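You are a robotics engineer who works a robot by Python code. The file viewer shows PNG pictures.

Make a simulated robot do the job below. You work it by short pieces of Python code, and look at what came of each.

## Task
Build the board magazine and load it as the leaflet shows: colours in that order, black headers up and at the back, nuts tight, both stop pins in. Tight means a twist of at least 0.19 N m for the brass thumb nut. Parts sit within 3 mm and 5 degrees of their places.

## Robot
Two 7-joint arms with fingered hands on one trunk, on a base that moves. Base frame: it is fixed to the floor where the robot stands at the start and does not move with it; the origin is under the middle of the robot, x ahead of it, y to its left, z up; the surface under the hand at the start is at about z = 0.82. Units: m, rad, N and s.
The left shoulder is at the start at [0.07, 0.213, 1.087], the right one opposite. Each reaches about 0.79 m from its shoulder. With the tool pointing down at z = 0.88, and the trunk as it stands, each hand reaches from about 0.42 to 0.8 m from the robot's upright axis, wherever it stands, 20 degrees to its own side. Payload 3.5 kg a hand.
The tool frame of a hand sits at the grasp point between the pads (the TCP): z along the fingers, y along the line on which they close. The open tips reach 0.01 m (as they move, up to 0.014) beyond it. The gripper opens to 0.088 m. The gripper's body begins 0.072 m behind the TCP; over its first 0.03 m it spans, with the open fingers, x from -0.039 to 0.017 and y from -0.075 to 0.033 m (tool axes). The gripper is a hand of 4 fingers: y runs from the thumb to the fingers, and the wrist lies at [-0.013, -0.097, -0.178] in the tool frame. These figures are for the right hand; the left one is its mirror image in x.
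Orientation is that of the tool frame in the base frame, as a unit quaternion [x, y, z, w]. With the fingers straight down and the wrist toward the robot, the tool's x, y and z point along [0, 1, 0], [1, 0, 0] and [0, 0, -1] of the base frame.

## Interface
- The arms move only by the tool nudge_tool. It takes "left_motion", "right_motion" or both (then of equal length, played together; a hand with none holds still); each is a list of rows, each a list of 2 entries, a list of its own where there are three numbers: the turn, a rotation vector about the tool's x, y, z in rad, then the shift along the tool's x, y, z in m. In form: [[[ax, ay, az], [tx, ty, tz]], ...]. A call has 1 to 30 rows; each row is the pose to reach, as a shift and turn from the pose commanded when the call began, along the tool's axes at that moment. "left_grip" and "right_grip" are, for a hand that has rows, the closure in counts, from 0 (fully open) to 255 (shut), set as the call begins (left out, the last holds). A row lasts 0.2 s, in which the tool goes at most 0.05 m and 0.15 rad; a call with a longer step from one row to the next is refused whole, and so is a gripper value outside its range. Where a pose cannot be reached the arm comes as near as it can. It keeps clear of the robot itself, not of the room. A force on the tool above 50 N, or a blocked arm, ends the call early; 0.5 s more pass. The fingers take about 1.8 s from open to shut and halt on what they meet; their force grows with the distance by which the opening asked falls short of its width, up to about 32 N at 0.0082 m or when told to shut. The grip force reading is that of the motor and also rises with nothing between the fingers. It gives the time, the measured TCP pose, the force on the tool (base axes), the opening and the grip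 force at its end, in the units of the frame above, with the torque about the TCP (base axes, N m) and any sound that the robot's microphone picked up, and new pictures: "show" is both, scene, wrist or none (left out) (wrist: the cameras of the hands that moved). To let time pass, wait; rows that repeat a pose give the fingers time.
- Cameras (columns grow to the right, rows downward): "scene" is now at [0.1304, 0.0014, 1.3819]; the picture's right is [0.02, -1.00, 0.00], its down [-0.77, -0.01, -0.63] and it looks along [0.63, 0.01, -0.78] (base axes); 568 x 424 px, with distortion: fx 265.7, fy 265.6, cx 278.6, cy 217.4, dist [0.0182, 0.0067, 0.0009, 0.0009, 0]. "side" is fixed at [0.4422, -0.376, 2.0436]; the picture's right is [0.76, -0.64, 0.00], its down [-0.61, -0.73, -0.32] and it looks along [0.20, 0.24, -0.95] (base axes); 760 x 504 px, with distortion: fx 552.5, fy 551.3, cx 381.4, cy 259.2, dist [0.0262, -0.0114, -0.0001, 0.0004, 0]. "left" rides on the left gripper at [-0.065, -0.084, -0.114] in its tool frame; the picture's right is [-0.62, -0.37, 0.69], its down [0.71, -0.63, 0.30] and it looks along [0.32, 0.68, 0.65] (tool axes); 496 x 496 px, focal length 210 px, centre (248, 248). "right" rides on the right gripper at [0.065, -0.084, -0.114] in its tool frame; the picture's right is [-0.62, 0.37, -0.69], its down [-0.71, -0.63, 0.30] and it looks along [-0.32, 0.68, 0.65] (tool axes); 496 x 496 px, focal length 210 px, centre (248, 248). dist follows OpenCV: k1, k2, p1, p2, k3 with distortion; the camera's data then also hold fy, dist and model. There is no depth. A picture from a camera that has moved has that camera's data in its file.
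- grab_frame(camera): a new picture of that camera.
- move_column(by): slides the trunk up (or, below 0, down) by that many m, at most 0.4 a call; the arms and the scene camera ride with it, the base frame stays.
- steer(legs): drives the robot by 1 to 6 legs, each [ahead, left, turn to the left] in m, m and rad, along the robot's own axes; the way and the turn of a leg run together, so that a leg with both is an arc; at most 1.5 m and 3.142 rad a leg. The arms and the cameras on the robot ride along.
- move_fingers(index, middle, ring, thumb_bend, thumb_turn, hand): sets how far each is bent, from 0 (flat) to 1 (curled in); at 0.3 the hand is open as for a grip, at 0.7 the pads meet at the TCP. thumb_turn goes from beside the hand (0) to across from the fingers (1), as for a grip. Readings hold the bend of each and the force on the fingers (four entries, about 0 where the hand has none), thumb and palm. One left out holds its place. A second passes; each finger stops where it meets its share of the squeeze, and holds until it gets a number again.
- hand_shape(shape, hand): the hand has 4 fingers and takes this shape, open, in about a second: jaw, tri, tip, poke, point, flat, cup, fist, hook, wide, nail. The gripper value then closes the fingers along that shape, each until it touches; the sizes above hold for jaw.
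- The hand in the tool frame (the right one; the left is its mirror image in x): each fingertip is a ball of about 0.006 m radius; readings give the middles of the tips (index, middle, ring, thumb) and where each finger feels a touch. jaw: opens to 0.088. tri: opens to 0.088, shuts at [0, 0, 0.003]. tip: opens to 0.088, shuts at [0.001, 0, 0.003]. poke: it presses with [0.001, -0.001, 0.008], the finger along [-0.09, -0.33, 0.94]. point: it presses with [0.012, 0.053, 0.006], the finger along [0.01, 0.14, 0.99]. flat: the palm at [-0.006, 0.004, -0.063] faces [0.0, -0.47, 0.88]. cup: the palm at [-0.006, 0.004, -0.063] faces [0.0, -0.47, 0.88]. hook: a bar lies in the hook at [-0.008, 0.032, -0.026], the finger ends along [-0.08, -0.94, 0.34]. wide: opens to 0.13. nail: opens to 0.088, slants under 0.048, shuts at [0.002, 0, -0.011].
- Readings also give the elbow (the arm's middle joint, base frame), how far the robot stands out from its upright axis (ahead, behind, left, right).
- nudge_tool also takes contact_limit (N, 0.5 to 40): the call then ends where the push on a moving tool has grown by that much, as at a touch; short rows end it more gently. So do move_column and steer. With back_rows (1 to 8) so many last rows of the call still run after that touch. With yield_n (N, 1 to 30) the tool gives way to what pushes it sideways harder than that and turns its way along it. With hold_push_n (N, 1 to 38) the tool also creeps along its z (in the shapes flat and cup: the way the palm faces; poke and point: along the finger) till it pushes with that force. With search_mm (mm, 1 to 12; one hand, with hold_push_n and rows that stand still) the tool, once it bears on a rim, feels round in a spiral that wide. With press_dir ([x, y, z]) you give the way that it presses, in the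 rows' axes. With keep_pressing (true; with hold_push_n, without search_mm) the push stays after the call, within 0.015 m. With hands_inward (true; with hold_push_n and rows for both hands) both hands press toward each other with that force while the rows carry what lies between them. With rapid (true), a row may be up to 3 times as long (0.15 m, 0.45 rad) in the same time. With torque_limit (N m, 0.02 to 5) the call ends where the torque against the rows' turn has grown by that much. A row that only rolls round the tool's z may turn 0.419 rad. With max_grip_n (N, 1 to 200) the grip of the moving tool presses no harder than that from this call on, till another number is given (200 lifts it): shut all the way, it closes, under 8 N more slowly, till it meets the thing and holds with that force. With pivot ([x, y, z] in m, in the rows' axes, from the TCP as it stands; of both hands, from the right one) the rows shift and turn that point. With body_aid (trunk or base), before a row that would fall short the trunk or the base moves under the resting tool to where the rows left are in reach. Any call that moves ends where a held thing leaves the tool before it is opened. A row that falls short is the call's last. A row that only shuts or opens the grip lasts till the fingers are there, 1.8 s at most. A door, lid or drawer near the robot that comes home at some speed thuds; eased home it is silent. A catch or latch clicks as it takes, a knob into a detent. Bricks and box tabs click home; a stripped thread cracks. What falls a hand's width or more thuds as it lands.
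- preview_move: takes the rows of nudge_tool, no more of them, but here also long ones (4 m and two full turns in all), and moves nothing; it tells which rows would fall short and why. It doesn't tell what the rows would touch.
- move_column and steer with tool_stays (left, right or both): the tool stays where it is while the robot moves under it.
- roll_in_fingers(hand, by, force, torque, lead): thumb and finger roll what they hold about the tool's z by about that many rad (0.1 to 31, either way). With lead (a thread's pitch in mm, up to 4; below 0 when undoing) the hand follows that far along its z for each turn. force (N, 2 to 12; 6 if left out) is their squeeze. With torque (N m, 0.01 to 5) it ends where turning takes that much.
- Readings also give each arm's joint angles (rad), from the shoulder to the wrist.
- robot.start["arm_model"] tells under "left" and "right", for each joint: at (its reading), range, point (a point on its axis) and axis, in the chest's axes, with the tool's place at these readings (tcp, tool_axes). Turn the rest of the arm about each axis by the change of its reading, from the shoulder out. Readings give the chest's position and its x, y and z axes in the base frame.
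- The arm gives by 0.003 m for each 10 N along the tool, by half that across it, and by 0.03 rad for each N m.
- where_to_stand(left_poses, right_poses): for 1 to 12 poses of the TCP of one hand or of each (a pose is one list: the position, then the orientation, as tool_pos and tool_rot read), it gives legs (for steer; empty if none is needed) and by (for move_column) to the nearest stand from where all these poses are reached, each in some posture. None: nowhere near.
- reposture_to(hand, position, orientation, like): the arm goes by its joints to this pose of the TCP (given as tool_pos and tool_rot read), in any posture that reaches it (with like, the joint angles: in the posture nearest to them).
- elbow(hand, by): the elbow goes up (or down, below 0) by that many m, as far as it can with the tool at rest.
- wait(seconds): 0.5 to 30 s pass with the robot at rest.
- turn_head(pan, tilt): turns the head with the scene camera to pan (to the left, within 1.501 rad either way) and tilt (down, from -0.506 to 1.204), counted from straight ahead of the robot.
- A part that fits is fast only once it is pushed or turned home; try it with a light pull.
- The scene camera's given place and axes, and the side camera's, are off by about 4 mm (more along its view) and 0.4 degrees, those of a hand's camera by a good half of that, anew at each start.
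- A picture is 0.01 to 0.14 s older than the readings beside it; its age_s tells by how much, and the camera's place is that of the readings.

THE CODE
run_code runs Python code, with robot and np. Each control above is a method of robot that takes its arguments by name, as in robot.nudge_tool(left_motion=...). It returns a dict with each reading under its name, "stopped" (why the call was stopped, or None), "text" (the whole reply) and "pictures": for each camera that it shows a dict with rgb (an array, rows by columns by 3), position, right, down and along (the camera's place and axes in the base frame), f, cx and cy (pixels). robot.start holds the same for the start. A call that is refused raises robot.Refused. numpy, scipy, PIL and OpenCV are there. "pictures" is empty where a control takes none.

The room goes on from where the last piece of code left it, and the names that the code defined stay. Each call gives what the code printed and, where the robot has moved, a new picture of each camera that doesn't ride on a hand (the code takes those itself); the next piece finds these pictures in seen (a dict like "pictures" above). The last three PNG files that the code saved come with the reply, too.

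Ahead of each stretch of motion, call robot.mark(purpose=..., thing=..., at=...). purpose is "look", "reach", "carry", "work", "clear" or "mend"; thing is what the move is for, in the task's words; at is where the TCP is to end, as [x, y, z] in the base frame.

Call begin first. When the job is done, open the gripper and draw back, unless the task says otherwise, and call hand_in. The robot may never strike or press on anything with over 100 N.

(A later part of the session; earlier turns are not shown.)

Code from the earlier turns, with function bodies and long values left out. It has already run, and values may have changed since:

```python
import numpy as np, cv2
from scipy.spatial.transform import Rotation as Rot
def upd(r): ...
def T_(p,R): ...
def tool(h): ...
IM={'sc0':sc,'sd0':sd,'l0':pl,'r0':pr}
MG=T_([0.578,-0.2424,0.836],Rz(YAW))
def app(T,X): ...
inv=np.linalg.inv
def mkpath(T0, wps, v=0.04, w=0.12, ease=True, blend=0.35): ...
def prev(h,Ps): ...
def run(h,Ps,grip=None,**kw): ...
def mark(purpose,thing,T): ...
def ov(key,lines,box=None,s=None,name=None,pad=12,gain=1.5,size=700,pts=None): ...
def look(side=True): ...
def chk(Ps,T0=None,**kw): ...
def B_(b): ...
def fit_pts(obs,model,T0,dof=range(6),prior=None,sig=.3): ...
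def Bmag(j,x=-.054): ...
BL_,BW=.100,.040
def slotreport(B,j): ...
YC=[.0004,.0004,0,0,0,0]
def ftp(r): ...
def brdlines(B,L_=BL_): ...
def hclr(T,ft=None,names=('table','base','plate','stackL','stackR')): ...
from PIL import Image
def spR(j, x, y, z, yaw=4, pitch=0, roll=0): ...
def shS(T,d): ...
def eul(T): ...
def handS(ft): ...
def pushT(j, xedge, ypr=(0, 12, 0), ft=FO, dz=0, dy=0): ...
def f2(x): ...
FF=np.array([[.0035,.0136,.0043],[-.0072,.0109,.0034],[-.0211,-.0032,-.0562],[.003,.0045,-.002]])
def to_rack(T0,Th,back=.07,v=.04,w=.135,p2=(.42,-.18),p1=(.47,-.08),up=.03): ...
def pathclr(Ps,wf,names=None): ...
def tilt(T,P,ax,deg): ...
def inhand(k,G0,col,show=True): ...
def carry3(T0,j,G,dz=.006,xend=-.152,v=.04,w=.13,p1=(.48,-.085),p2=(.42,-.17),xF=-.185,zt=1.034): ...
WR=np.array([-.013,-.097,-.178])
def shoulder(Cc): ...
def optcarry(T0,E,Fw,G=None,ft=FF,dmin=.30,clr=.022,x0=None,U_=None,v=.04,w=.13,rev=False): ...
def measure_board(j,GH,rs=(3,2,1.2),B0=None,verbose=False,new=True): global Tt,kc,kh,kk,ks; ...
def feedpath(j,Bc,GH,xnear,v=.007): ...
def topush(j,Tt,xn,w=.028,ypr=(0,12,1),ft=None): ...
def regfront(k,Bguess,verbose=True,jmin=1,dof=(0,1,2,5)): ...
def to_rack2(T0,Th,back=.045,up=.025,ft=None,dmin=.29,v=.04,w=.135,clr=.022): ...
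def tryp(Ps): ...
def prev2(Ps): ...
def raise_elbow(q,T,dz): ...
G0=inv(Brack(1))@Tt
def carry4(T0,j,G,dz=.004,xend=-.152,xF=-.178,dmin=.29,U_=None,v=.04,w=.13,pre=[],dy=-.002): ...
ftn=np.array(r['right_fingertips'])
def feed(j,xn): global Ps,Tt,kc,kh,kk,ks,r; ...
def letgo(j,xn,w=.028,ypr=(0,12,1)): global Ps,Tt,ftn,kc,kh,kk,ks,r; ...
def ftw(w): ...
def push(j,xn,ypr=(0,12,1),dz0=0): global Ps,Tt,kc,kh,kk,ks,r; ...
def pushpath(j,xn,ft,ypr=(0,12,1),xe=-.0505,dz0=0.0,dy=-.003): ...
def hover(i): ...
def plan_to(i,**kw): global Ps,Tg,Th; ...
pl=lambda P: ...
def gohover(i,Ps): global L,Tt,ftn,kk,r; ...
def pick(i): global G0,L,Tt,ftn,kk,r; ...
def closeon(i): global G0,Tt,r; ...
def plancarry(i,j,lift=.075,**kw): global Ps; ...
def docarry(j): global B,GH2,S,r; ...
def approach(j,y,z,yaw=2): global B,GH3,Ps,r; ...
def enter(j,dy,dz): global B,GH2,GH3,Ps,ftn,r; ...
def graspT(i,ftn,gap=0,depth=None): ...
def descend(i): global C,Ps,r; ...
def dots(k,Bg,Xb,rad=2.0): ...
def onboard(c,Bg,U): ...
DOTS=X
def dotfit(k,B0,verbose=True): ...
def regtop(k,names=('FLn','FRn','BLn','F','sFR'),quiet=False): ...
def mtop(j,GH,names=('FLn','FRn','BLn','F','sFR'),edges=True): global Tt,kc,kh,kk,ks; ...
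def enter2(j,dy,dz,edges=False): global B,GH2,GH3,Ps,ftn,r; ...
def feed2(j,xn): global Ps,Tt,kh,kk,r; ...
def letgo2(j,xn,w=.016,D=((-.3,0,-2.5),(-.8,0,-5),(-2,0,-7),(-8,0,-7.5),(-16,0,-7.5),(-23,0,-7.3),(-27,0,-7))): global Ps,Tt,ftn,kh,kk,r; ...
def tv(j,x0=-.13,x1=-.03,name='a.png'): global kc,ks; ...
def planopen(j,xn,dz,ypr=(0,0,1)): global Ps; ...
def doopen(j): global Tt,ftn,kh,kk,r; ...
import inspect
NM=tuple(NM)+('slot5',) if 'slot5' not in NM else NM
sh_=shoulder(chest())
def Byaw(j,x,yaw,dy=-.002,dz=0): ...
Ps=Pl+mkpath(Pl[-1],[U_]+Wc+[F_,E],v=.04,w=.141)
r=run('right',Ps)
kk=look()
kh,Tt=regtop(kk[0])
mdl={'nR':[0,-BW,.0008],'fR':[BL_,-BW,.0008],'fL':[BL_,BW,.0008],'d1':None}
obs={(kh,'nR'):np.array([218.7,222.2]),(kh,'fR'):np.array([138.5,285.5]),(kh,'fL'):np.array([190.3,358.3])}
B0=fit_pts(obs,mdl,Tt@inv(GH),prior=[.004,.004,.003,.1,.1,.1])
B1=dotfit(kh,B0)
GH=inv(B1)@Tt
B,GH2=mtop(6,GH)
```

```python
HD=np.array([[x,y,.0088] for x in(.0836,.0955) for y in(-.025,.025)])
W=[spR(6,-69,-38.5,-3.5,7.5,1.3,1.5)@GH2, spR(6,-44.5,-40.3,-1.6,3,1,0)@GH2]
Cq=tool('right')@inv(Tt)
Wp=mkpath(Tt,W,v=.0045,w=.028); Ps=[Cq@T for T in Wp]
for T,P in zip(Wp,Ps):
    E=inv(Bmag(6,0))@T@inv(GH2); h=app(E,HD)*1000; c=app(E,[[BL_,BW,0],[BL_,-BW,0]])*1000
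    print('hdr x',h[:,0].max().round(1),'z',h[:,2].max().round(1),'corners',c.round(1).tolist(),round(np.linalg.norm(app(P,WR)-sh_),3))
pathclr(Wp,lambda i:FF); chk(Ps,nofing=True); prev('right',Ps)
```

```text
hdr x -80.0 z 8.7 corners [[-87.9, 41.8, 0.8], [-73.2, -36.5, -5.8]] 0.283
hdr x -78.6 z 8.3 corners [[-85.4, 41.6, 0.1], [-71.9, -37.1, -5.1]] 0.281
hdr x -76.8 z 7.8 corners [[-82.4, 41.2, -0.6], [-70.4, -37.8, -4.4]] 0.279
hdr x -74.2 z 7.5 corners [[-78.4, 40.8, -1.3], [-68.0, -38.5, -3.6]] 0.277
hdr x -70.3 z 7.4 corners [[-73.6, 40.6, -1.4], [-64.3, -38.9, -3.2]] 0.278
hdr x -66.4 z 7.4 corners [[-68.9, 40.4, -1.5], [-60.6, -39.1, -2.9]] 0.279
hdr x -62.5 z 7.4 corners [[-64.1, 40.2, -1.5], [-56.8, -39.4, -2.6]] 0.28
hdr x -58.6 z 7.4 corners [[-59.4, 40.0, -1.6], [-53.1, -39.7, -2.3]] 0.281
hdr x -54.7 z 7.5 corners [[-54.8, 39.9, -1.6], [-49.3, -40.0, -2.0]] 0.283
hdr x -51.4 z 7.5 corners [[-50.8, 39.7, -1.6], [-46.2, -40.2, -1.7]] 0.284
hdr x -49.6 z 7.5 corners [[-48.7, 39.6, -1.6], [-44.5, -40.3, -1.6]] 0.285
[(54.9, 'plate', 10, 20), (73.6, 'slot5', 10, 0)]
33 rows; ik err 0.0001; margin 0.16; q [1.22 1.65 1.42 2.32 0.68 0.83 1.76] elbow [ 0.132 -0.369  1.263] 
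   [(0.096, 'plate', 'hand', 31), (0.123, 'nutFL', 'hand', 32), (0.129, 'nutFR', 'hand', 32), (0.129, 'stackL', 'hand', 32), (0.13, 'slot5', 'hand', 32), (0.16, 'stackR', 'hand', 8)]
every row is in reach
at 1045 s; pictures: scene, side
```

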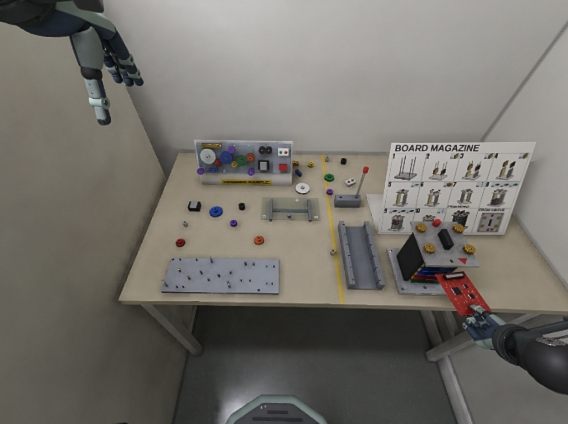

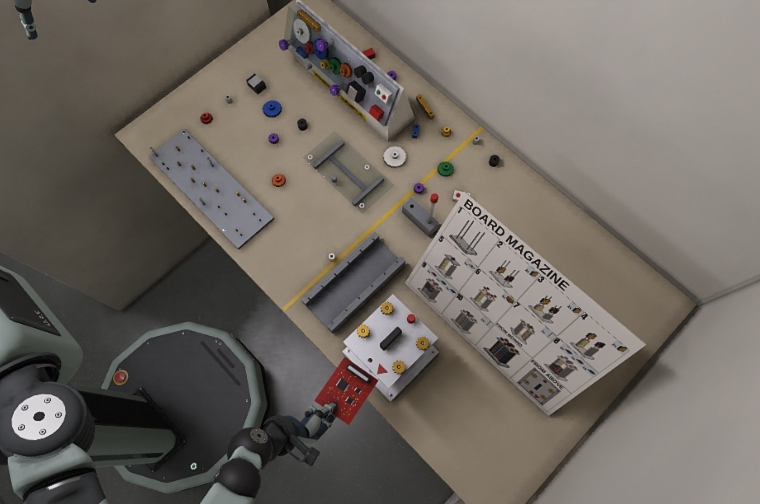

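```python
W=[spR(6,-68,-38.5,-3.7,8.3,1.3,1.5)@GH2, spR(6,-44.5,-40.3,-1.6,2.7,1,0)@GH2]
Wp=mkpath(Tt,W,v=.0045,w=.028); Ps=[Cq@T for T in Wp]
mark('carry','red board',Ps[-1]); r=run('right',Ps); ftp(r)
B,GH3=mtop(6,GH2)
Image.fromarray(IM[kk[0]]['rgb']).resize((992,992),Image.LANCZOS).save('b.png')
```

```text
t 1048.1 stopped: None | pos [0.4491, -0.2516, 0.9736] F [0.3, 0.3, -0.3] M [-0.02, 0.03, -0.02] w 0.0 ff 9.2
  q [1.227, 1.655, 1.419, 2.327, 0.691, 0.84, 1.766] elbow [0.1337, -0.3702, 1.2655] chest [0.0259, 0.1339, 1.2691] fingers [5.1, 4.1, 0.0, 0.1, 8.9, 0.1]
  extra {'right_touch': [[0.0069, 0.0099, 0.0022], [-0.0075, 0.0056, 0.0024], None, [0.0009, 0.0063, -0.0004]], "right joints allow a turn about the tool's z of": [1.92, -1.396]}
  err mm [1.5748 0.6154 1.1719] deg [-0.2     0.0517  0.6328]
t 1048.1 bend [0.63, 0.67, 0.95, 0.75, 1.0] tips [[0.006, 0.0141, 0.0034], [-0.0087, 0.008, 0.0043], [0.0031, 0.0038, -0.0025]] ff [5.1, 4.1, 8.9] w 0.0 9.2 F [0.3, 0.3, -0.3]
res px {'r262FLn': (0.2, -0.1), 'r262FRn': (0.0, -0.0), 'r262BLn': (-0.1, -0.0), 'r262F': (-0.2, 0.1), 'r262sFR': (0.2, 0.0)} sd [0.41 0.14 0.25 1.93 2.12 2.29]
pos mm [ 0.27 -0.88  0.66] rot deg [-0.08 -0.04  0.04]
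dots 24 median res px 0.09249811419118714
far L [-47.3  40.8  -1.9] far R [-42.7 -39.1  -1.5] near L [-147.1   35.1   -0.6] near R [-142.6  -44.8   -0.2] roll,pitch,yaw deg [-0.33  0.74  3.27]
far L [-46.7  39.8   1.9] far R [-42.8 -40.   -1.3] near L [-146.6   34.9    2.3] near R [-142.7  -44.9   -0.9] roll,pitch,yaw deg [2.31 0.27 2.8 ]
change in hand: pos mm [ 0.53 -0.19 -0.46] rot deg [ 1.34 -0.56  0.08]
at 1048 s; pictures: scene, side, a.png, b.png
```

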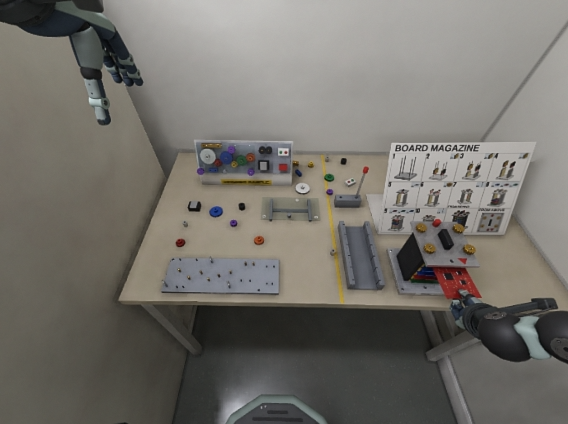

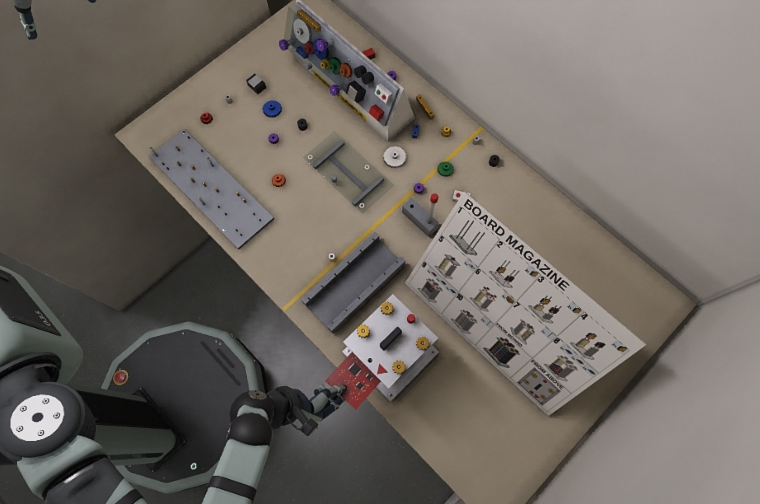

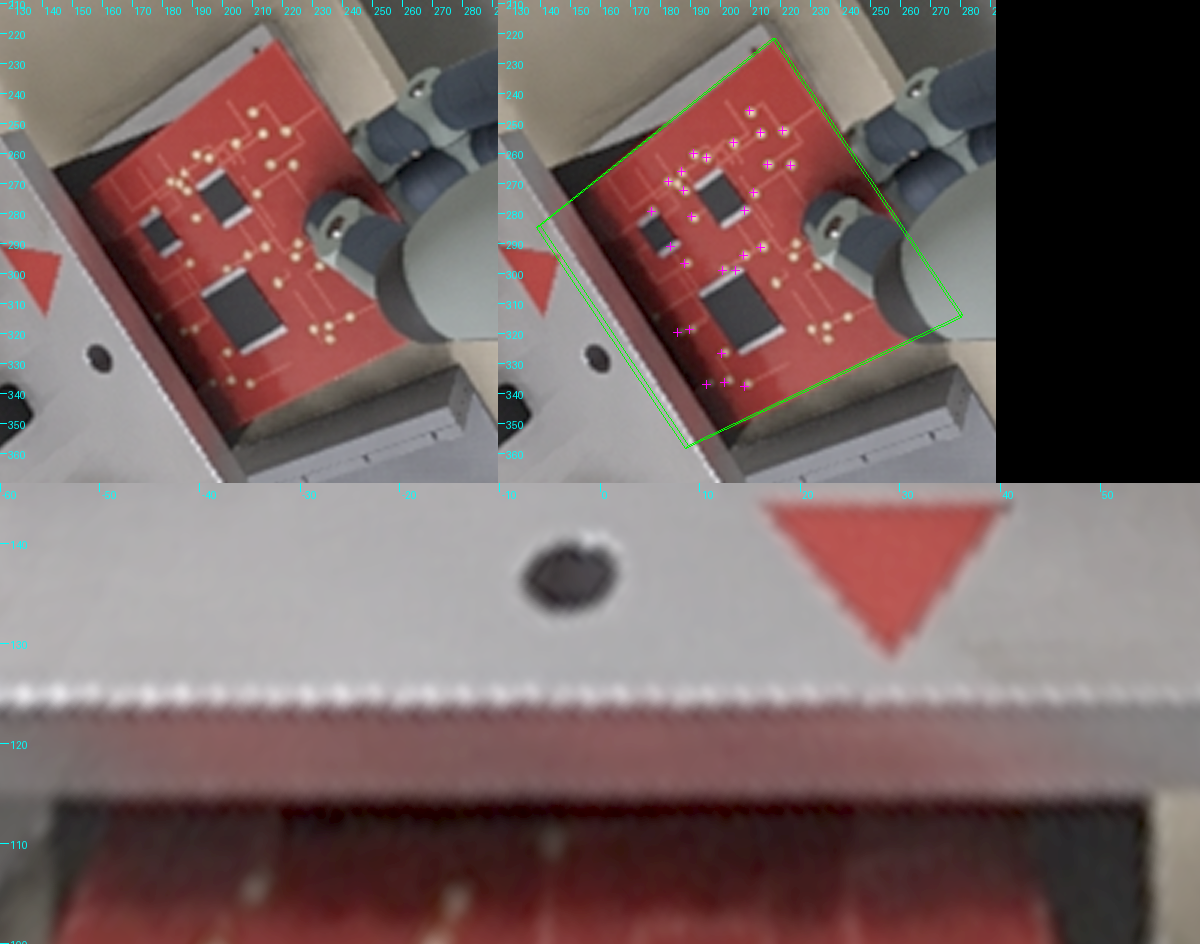

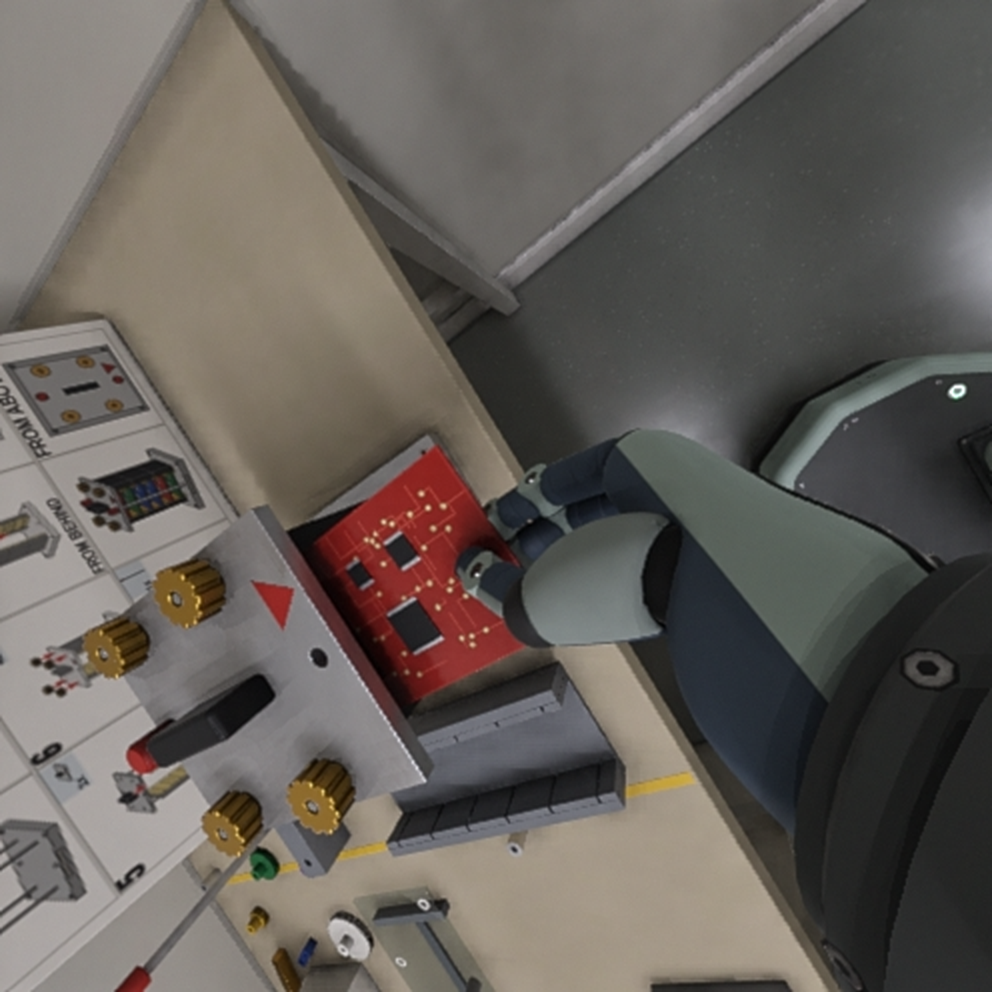

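```python
slotreport(Tt@inv(GH2),6)
GH3=GH2.copy()
enter2(6,-1.0,0.8)
slotreport(Tt@inv(GH2),6)
```

```text
far L [-47.5  40.4  -1.5] far R [-43.4 -39.5  -1. ] near L [-147.4   35.2    0.4] near R [-143.2  -44.7    0.8] roll,pitch,yaw deg [-0.36  1.03  2.97]
t 1049.7 stopped: None | pos [0.4644, -0.2513, 0.9746] F [1.0, 0.0, -0.4] M [0.0, 0.05, -0.02] w 0.0 ff 9.2
  q [1.248, 1.609, 1.435, 2.281, 0.742, 0.822, 1.799] elbow [0.1463, -0.3644, 1.2578] chest [0.0256, 0.1338, 1.2694] fingers [5.1, 4.1, 0.0, 0.1, 8.8, 0.0]
  extra {'right_touch': [[0.0061, 0.0087, 0.0016], [-0.0087, 0.0057, 0.0017], None, [0.0015, 0.0068, 0.0]], "right joints allow a turn about the tool's z of": [1.92, -1.396]}
  err mm [-0.7301  0.1086  0.2   ] deg [-0.2273  0.1224 -0.2789]
t 1049.7 bend [0.62, 0.67, 0.95, 0.75, 1.0] tips [[0.006, 0.0141, 0.0034], [-0.0087, 0.008, 0.0043], [0.0031, 0.0038, -0.0025]] ff [5.1, 4.1, 8.8] w 0.0 9.2 F [1.0, 0.0, -0.4]
res px {'r263FLn': (0.2, -0.3), 'r263FRn': (-0.0, 0.0), 'r263BLn': (-0.1, 0.0), 'r263F': (-0.2, 0.3), 'r263sFR': (0.5, -0.1)} sd [0.41 0.15 0.26 2.09 3.03 2.42]
pos mm [-0.1  -1.36  1.31] rot deg [ 0.   -0.2   0.07]
dots 19 median res px 0.12034701436550677
far L [-31.9  39.6  -0.3] far R [-27.  -40.2  -1.3] near L [-131.7   33.6    0.3] near R [-126.8  -46.3   -0.7] roll,pitch,yaw deg [0.72 0.36 3.47]
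change in hand: pos mm [ 0.67 -0.24 -1.27] rot deg [ 1.16 -0.88  0.53]
far L [-32.1  38.9  -1.4] far R [-28.  -41.   -0.8] near L [-132.    33.8    0.8] near R [-127.9  -46.1    1.4] roll,pitch,yaw deg [-0.46  1.21  2.95]
at 1050 s; pictures: scene, side, a.png
```

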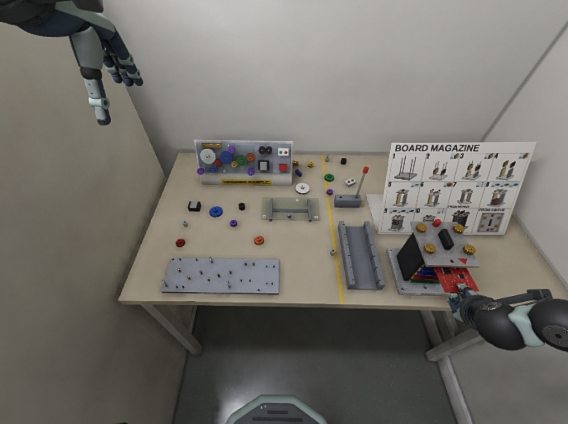

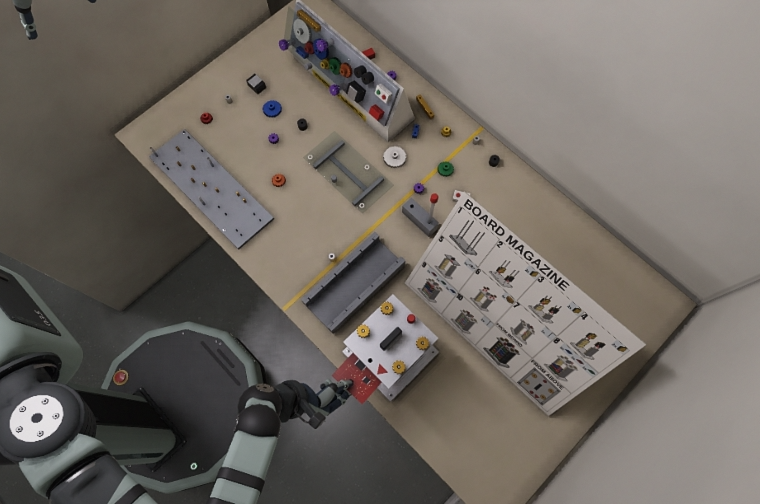

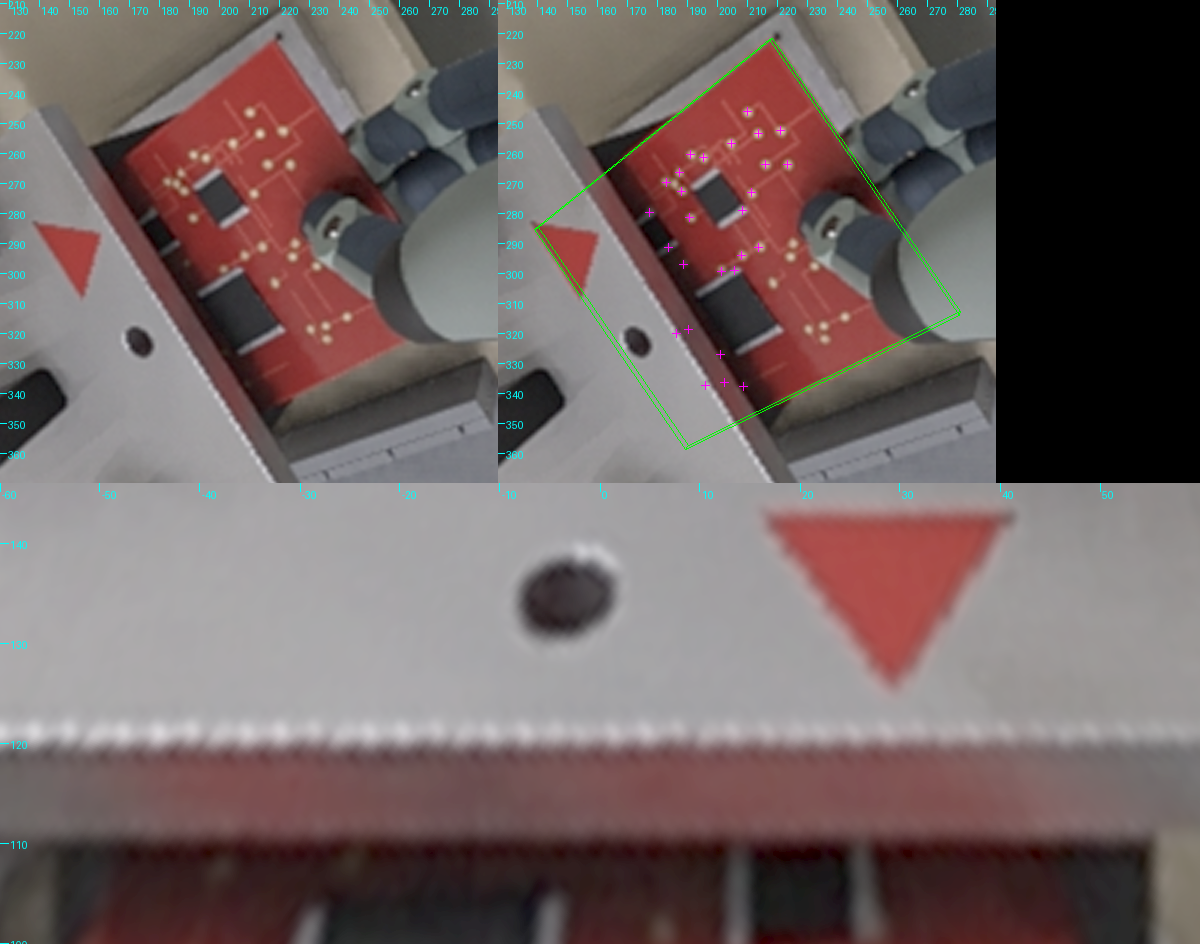

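```python
print(YC); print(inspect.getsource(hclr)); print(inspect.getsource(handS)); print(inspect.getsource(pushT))
D6=((-.3,0,-2.5),(-.8,0,-5),(-2,0,-7),(-8,0,-7.5),(-16,0,-7.5),(-23,0,-7.3),(-27,0,-7))
for xn in(-.105,-.102,-.099):
    W=feedpath(6,Tt@inv(GH2),GH2,xn); Te=W[-1]; print(xn,eul(Te)); pathclr([Te],lambda i:ftn,NM)
    pathclr([Te],lambda i:ftw(.016),NM)
    pathclr([shS(Te,d) for d in D6],lambda i:ftw(.016),NM)
    print((app(inv(Bmag(6,0))@Te,ftn)*1000).round(1).tolist(),(app(inv(Bmag(6,0))@Te,ftw(.016))*1000).round(1).tolist())
```

```text
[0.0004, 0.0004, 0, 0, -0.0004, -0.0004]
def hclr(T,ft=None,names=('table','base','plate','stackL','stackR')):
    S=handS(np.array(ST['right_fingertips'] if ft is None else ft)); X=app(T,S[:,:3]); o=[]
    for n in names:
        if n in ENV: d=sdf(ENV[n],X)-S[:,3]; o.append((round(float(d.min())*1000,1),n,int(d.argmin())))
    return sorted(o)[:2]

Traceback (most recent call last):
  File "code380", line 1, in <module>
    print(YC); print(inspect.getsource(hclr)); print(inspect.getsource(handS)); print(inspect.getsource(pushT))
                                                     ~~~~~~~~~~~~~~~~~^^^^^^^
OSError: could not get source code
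at 1050 s; pictures: none, as the robot has not moved
```

```python
D6=((-.3,0,-2.5),(-.8,0,-5),(-2,0,-7),(-8,0,-7.5),(-16,0,-7.5),(-23,0,-7.3),(-27,0,-7))
for xn in(-.105,-.102,-.099):
    W=feedpath(6,Tt@inv(GH2),GH2,xn); Te=W[-1]; print(xn,eul(Te)); pathclr([Te],lambda i:ftn,NM)
    pathclr([Te],lambda i:ftw(.016),NM)
    pathclr([shS(Te,d) for d in D6],lambda i:ftw(.016),NM)
    print((app(inv(Bmag(6,0))@Te,ftn)*1000).round(1).tolist(),(app(inv(Bmag(6,0))@Te,ftw(.016))*1000).round(1).tolist())
print((handS(ftn)*1000).round(1).tolist())
print((app(inv(Bmag(6,0))@Te,handS(ftn)[:,:3])*1000).round(0).tolist())
```

```text
-0.105 [ -7.8  17.7 -18.8]
[(15.1, 'plate', 0, 20), (31.9, 'slot5', 0, 10)]
[(2.2, 'plate', 0, 20), (32.7, 'slot5', 0, 10)]
[(2.5, 'plate', 0, 20), (32.3, 'slot5', 0, 10)]
[[-90.8, -4.0, -7.6], [-87.6, 11.6, -7.2], [-130.9, 34.4, 17.5], [-92.9, 2.6, 2.5]] [[-90.6, -4.9, -7.3], [-90.2, 9.1, -12.1], [-140.6, 34.5, 17.3], [-82.2, 10.1, 15.8]]
-0.102 [ -7.8  17.7 -18.8]
[(12.4, 'plate', 0, 20), (29.2, 'slot5', 0, 10)]
[(-0.8, 'plate', 0, 20), (29.8, 'slot5', 0, 10)]
[(-0.5, 'plate', 0, 20), (29.4, 'slot5', 0, 10)]
[[-87.8, -4.0, -7.6], [-84.6, 11.6, -7.2], [-127.9, 34.4, 17.5], [-89.9, 2.6, 2.5]] [[-87.6, -4.9, -7.3], [-87.2, 9.1, -12.1], [-137.6, 34.5, 17.3], [-79.2, 10.1, 15.8]]
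-0.099 [ -7.8  17.7 -18.8]
[(9.8, 'plate', 0, 20), (26.6, 'slot5', 0, 10)]
[(-3.8, 'plate', 0, 20), (27.0, 'slot5', 0, 10)]
[(-3.5, 'plate', 0, 20), (26.4, 'slot5', 1, 10)]
[[-84.8, -4.0, -7.6], [-81.6, 11.6, -7.2], [-124.9, 34.4, 17.5], [-86.9, 2.6, 2.5]] [[-84.6, -4.9, -7.3], [-84.2, 9.1, -12.1], [-134.6, 34.5, 17.3], [-76.2, 10.1, 15.8]]
[[6.0, 14.1, 3.4, 6.2], [6.1, 17.8, -1.9, 7.0], [6.2, 21.6, -7.4, 7.7], [6.3, 25.3, -12.7, 8.5], [6.4, 29.0, -19.5, 8.8], [6.5, 32.7, -26.5, 9.2], [6.6, 36.4, -33.3, 9.5], [6.6, 33.0, -45.4, 10.3], [6.6, 29.4, -57.9, 11.2], [6.6, 26.0, -70.0, 12.0], [-8.7, 8.0, 4.3, 6.2], [-8.8, 12.8, -1.0, 7.0], [-9.0, 17.7, -6.5, 7.7], [-9.1, 22.4, -11.8, 8.5], [-9.3, 26.8, -18.2, 8.8], [-9.4, 31.2, -24.9, 9.2], [-9.6, 35.6, -31.3, 9.5], [-9.6, 32.4, -44.1, 10.3], [-9.6, 29.2, -57.2, 11.2], [-9.6, 26.0, -70.0, 12.0], [3.1, 3.8, -2.5, 7.2], [3.1, -0.2, -9.0, 9.5], [0.0, -7.2, -19.0, 10.0], [0.0, -13.6, -28.0, 11.0], [-1.0, -21.0, -40.0, 15.0], [-2.0, -28.0, -52.0, 18.0], [-4.0, -40.0, -75.0, 22.0], [-8.0, -50.0, -100.0, 30.0], [-21.0, -5.0, -48.0, 6.0], [-23.0, 0.0, -33.0, 7.5], [-25.0, 17.0, -35.0, 9.0], [-27.0, 26.0, -42.0, 10.0], [-28.0, 22.0, -55.0, 10.0], [-26.0, 12.0, -78.0, 13.0], [-22.0, -20.0, -90.0, 17.0]]
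[[-85.0, -4.0, -8.0], [-91.0, -4.0, -9.0], [-97.0, -5.0, -11.0], [-104.0, -6.0, -13.0], [-111.0, -6.0, -14.0], [-119.0, -6.0, -15.0], [-127.0, -6.0, -16.0], [-137.0, -4.0, -10.0], [-148.0, -1.0, -3.0], [-158.0, 1.0, 4.0], [-82.0, 12.0, -7.0], [-88.0, 11.0, -10.0], [-95.0, 10.0, -13.0], [-101.0, 10.0, -15.0], [-109.0, 10.0, -17.0], [-117.0, 9.0, -19.0], [-124.0, 9.0, -21.0], [-135.0, 11.0, -15.0], [-147.0, 14.0, -8.0], [-158.0, 17.0, -1.0], [-87.0, 3.0, 2.0], [-92.0, 5.0, 8.0], [-99.0, 11.0, 16.0], [-105.0, 14.0, 25.0], [-114.0, 19.0, 35.0], [-123.0, 23.0, 44.0], [-141.0, 32.0, 62.0], [-161.0, 42.0, 77.0], [-126.0, 34.0, 16.0], [-114.0, 32.0, 7.0], [-121.0, 29.0, -9.0], [-131.0, 30.0, -15.0], [-142.0, 33.0, -8.0], [-160.0, 37.0, 9.0], [-161.0, 45.0, 42.0]]
at 1050 s; pictures: none, as the robot has not moved
```

```python
ok=feed2(6,-.105); print(ok)
Image.fromarray(IM[kk[0]]['rgb']).resize((992,992),Image.LANCZOS).save('a.png')
ftn=np.array(r['right_fingertips']); print((app(inv(Bmag(6,0))@Tt,ftn)*1000).round(1).tolist()); pathclr([Tt],lambda i:ftn,NM)
```

```text
every row is in reach
t 1051.5 stopped: None | pos [0.489, -0.2444, 0.9727] F [-0.6, 1.4, 0.1] M [0.02, 0.01, 0.01] w 0.0 ff 9.7
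  q [1.278, 1.494, 1.447, 2.217, 0.843, 0.852, 1.951] elbow [0.1787, -0.3589, 1.2518] chest [0.0258, 0.1338, 1.2694] fingers [5.0, 4.2, 0.0, 0.1, 8.9, 0.0]
  extra {'right_touch': [[0.0072, 0.0105, 0.0016], [-0.008, 0.0052, 0.0022], None, [0.0014, 0.0072, -0.0003]], "right joints allow a turn about the tool's z of": [1.745, -0.349]}
  err mm [-0.1402  0.0939 -0.1726] deg [ 0.2596 -0.0486 -0.0383]
t 1051.5 bend [0.62, 0.67, 0.95, 0.75, 1.0] tips [[0.006, 0.0141, 0.0034], [-0.0087, 0.008, 0.0043], [0.0034, 0.0041, -0.0022]] ff [5.0, 4.2, 8.9] w 0.0 9.7 F [-0.6, 1.4, 0.1]
res px {'r264FLn': (0.2, -0.3), 'r264FRn': (-0.3, -0.1), 'r264BLn': (-0.1, -0.0), 'r264F': (0.0, 0.7), 'r264sFR': (0.3, 0.1)} sd [0.34 0.15 0.27 2.03 2.22 2.58]
pos mm [ 0.18 -0.62 -0.11] rot deg [-0.04 -0.04  0.1 ]
far L [-5.  40.4 -0.7] far R [ -5.1 -39.6  -0.9] near L [-105.    40.5   -0.6] near R [-105.1  -39.5   -0.9] roll,pitch,yaw deg [ 0.16  0.01 -0.05]
True
[[-90.9, -3.1, -7.4], [-87.6, 12.5, -6.8], [-131.0, 35.2, 17.9], [-92.8, 3.0, 2.5]]
[(14.9, 'plate', 0, 20), (32.1, 'slot5', 0, 10)]
at 1052 s; pictures: scene, side, b.png, a.png
```

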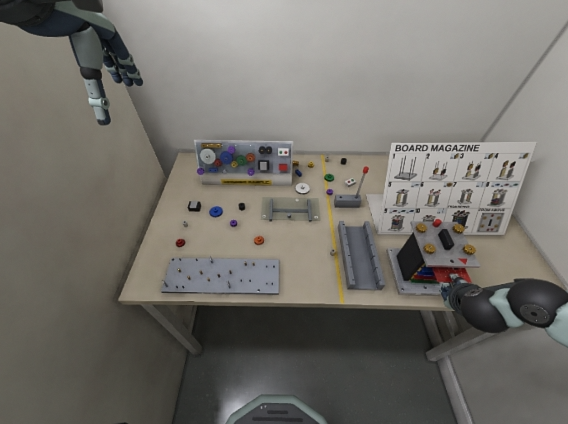

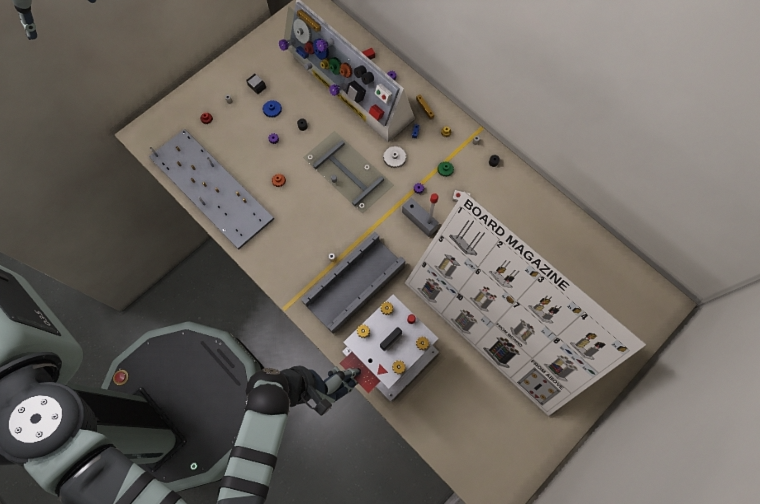

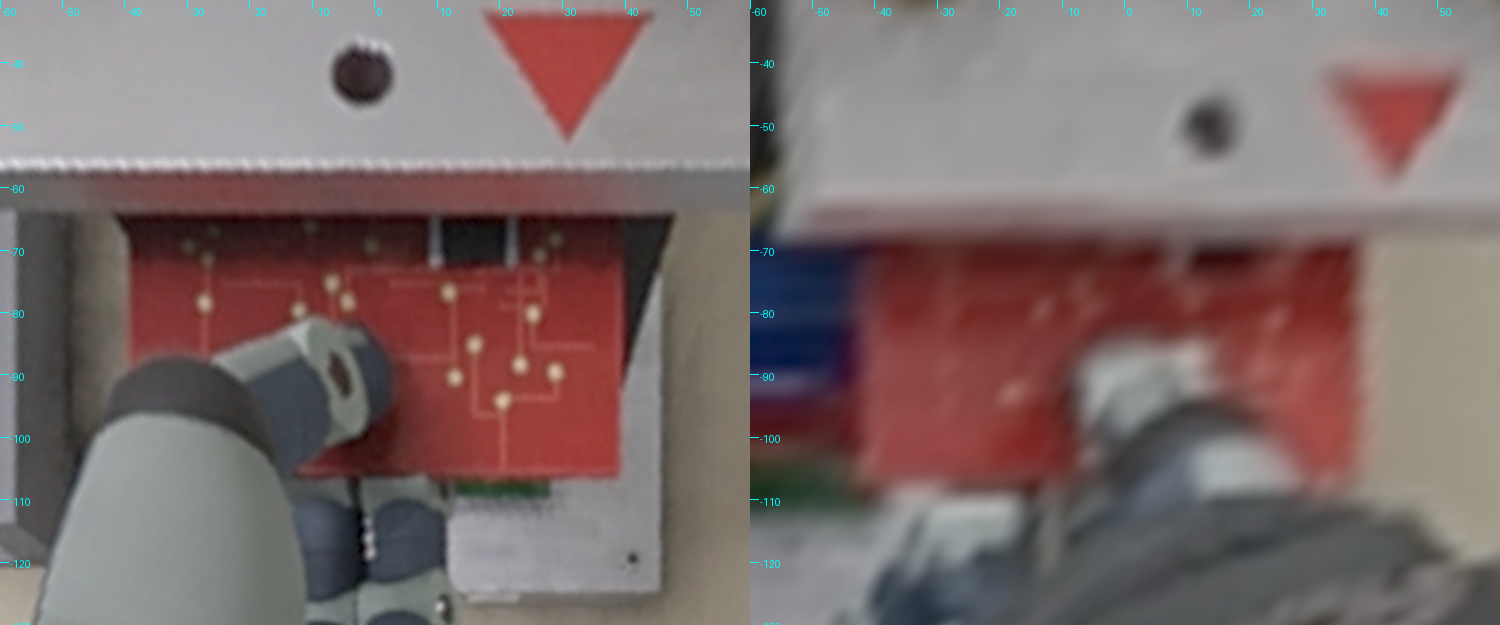

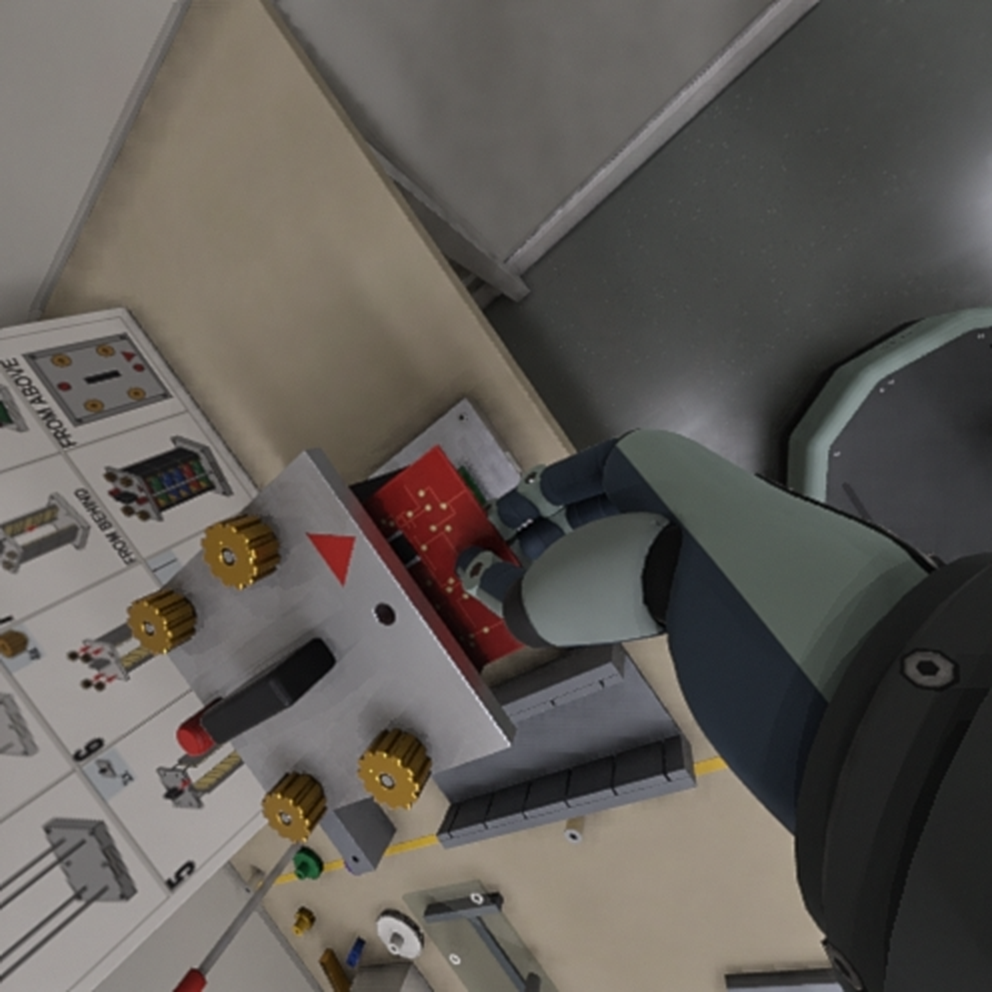

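```python
mark('clear','red board',tool('right'))
r=upd(robot.move_fingers(thumb_bend=.695,hand='right')); ftp(r); print(r.get('right_touch'))
ftn=np.array(r['right_fingertips']); print((app(inv(Bmag(6,0))@Tt,ftn)*1000).round(1).tolist()); pathclr([Tt],lambda i:ftn,NM)
kk=look(); kh,Tt2=regtop(kk[0]); tv(6)
```

```text
t 1053.0 bend [0.62, 0.68, 0.95, 0.67, 1.0] tips [[0.006, 0.0141, 0.0034], [-0.0087, 0.008, 0.0043], [0.001, -0.0054, 0.0016]] ff [0.0, 0.2, 0.0] w 0.0059 0.4 F [-0.4, -0.1, -1.6]
None
[[-90.9, -3.1, -7.4], [-87.6, 12.5, -6.8], [-131.0, 35.2, 17.9], [-86.0, 7.5, 9.1]]
[(6.3, 'plate', 0, 20), (32.1, 'slot5', 0, 10)]
res px {'r265FLn': (0.2, -0.2), 'r265FRn': (-0.3, -0.1), 'r265BLn': (-0.1, -0.1), 'r265F': (0.0, 0.7), 'r265sFR': (0.2, 0.1)} sd [0.35 0.15 0.27 2.06 2.18 2.64]
pos mm [ 0.19 -0.63 -0.19] rot deg [-0.04 -0.03  0.11]
at 1053 s; pictures: scene, side, a.png
```

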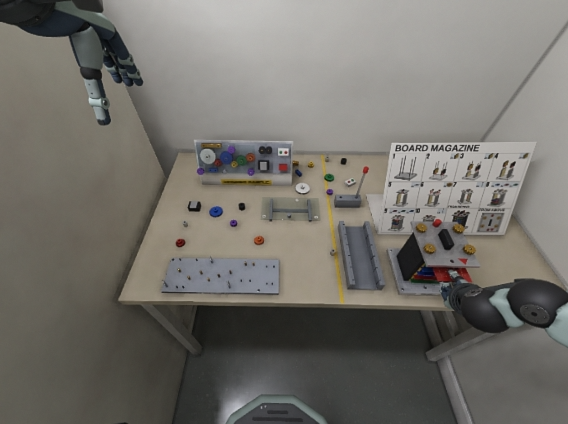

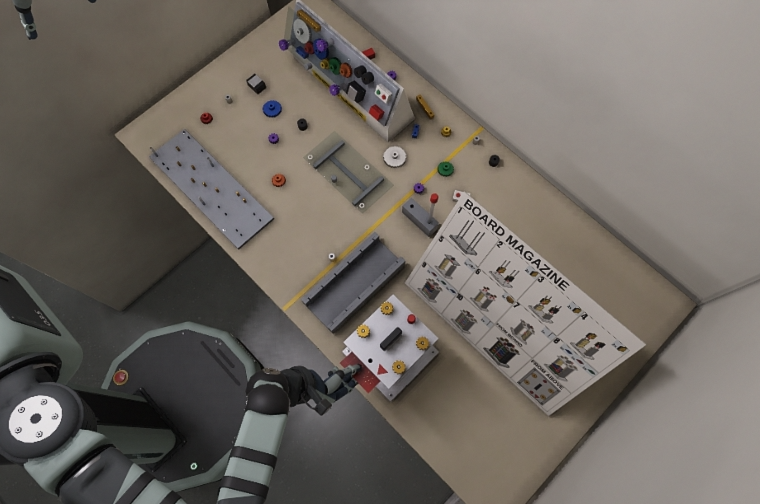

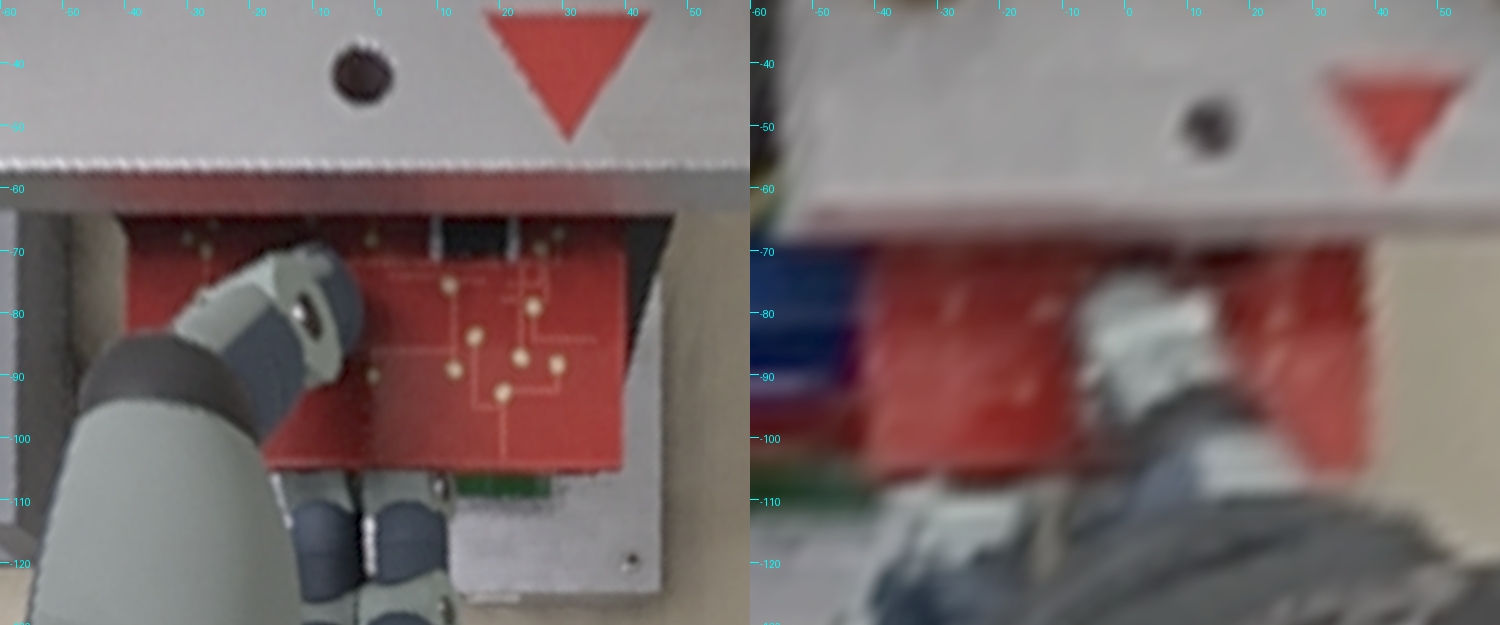

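```python
letgo2(6,-.105,w=.015,D=((-1,0,-2.7),(-2.2,0,-5.2),(-4,0,-7.3),(-9,0,-8.5),(-16,0,-9),(-23,0,-9),(-27,0,-8.5)))
Image.fromarray(IM[kk[0]]['rgb']).resize((992,992),Image.LANCZOS).save('b.png')
```

```text
[(3.4, 'plate', 0, 20), (33.0, 'slot5', 0, 10)]
t 1054.7 stopped: None | pos [0.4623, -0.2471, 0.9638] F [-0.7, -0.3, -0.7] M [-0.01, 0.01, 0.01] w 0.0136 ff 0.0
  q [1.237, 1.573, 1.393, 2.279, 0.709, 0.89, 1.859] elbow [0.1565, -0.3642, 1.2564] chest [0.0253, 0.1338, 1.2694] fingers [0.0, 0.1, 0.0, 0.0, 0.0, 0.0]
  extra {"right joints allow a turn about the tool's z of": [1.92, -0.349]}
  err mm [ 0.321  -0.4272 -0.602 ] deg [-0.  0. -0.]
t 1054.7 bend [0.63, 0.63, 0.95, 0.63, 1.0] tips [[0.0067, 0.0129, 0.0034], [-0.0078, 0.0127, 0.0043], [0.0002, -0.014, 0.0038]] ff [0.0, 0.1, 0.0] w 0.0136 0.0 F [-0.7, -0.3, -0.7]
res px {'r266FLn': (0.0, -0.3), 'r266FRn': (-0.2, -0.1), 'r266BLn': (-0.1, -0.0), 'r266F': (0.1, 0.8), 'r266sFR': (0.2, 0.0)} sd [0.38 0.15 0.24 1.91 2.2  2.79]
pos mm [-0.66 -0.43  0.17] rot deg [-0.03 -0.07  0.15]
[[-117.5, -5.0, -14.3], [-116.2, 8.7, -19.1], [-157.9, 33.7, 9.6], [-108.0, 9.0, 7.6]]
at 1055 s; pictures: scene, side, a.png, b.png
```

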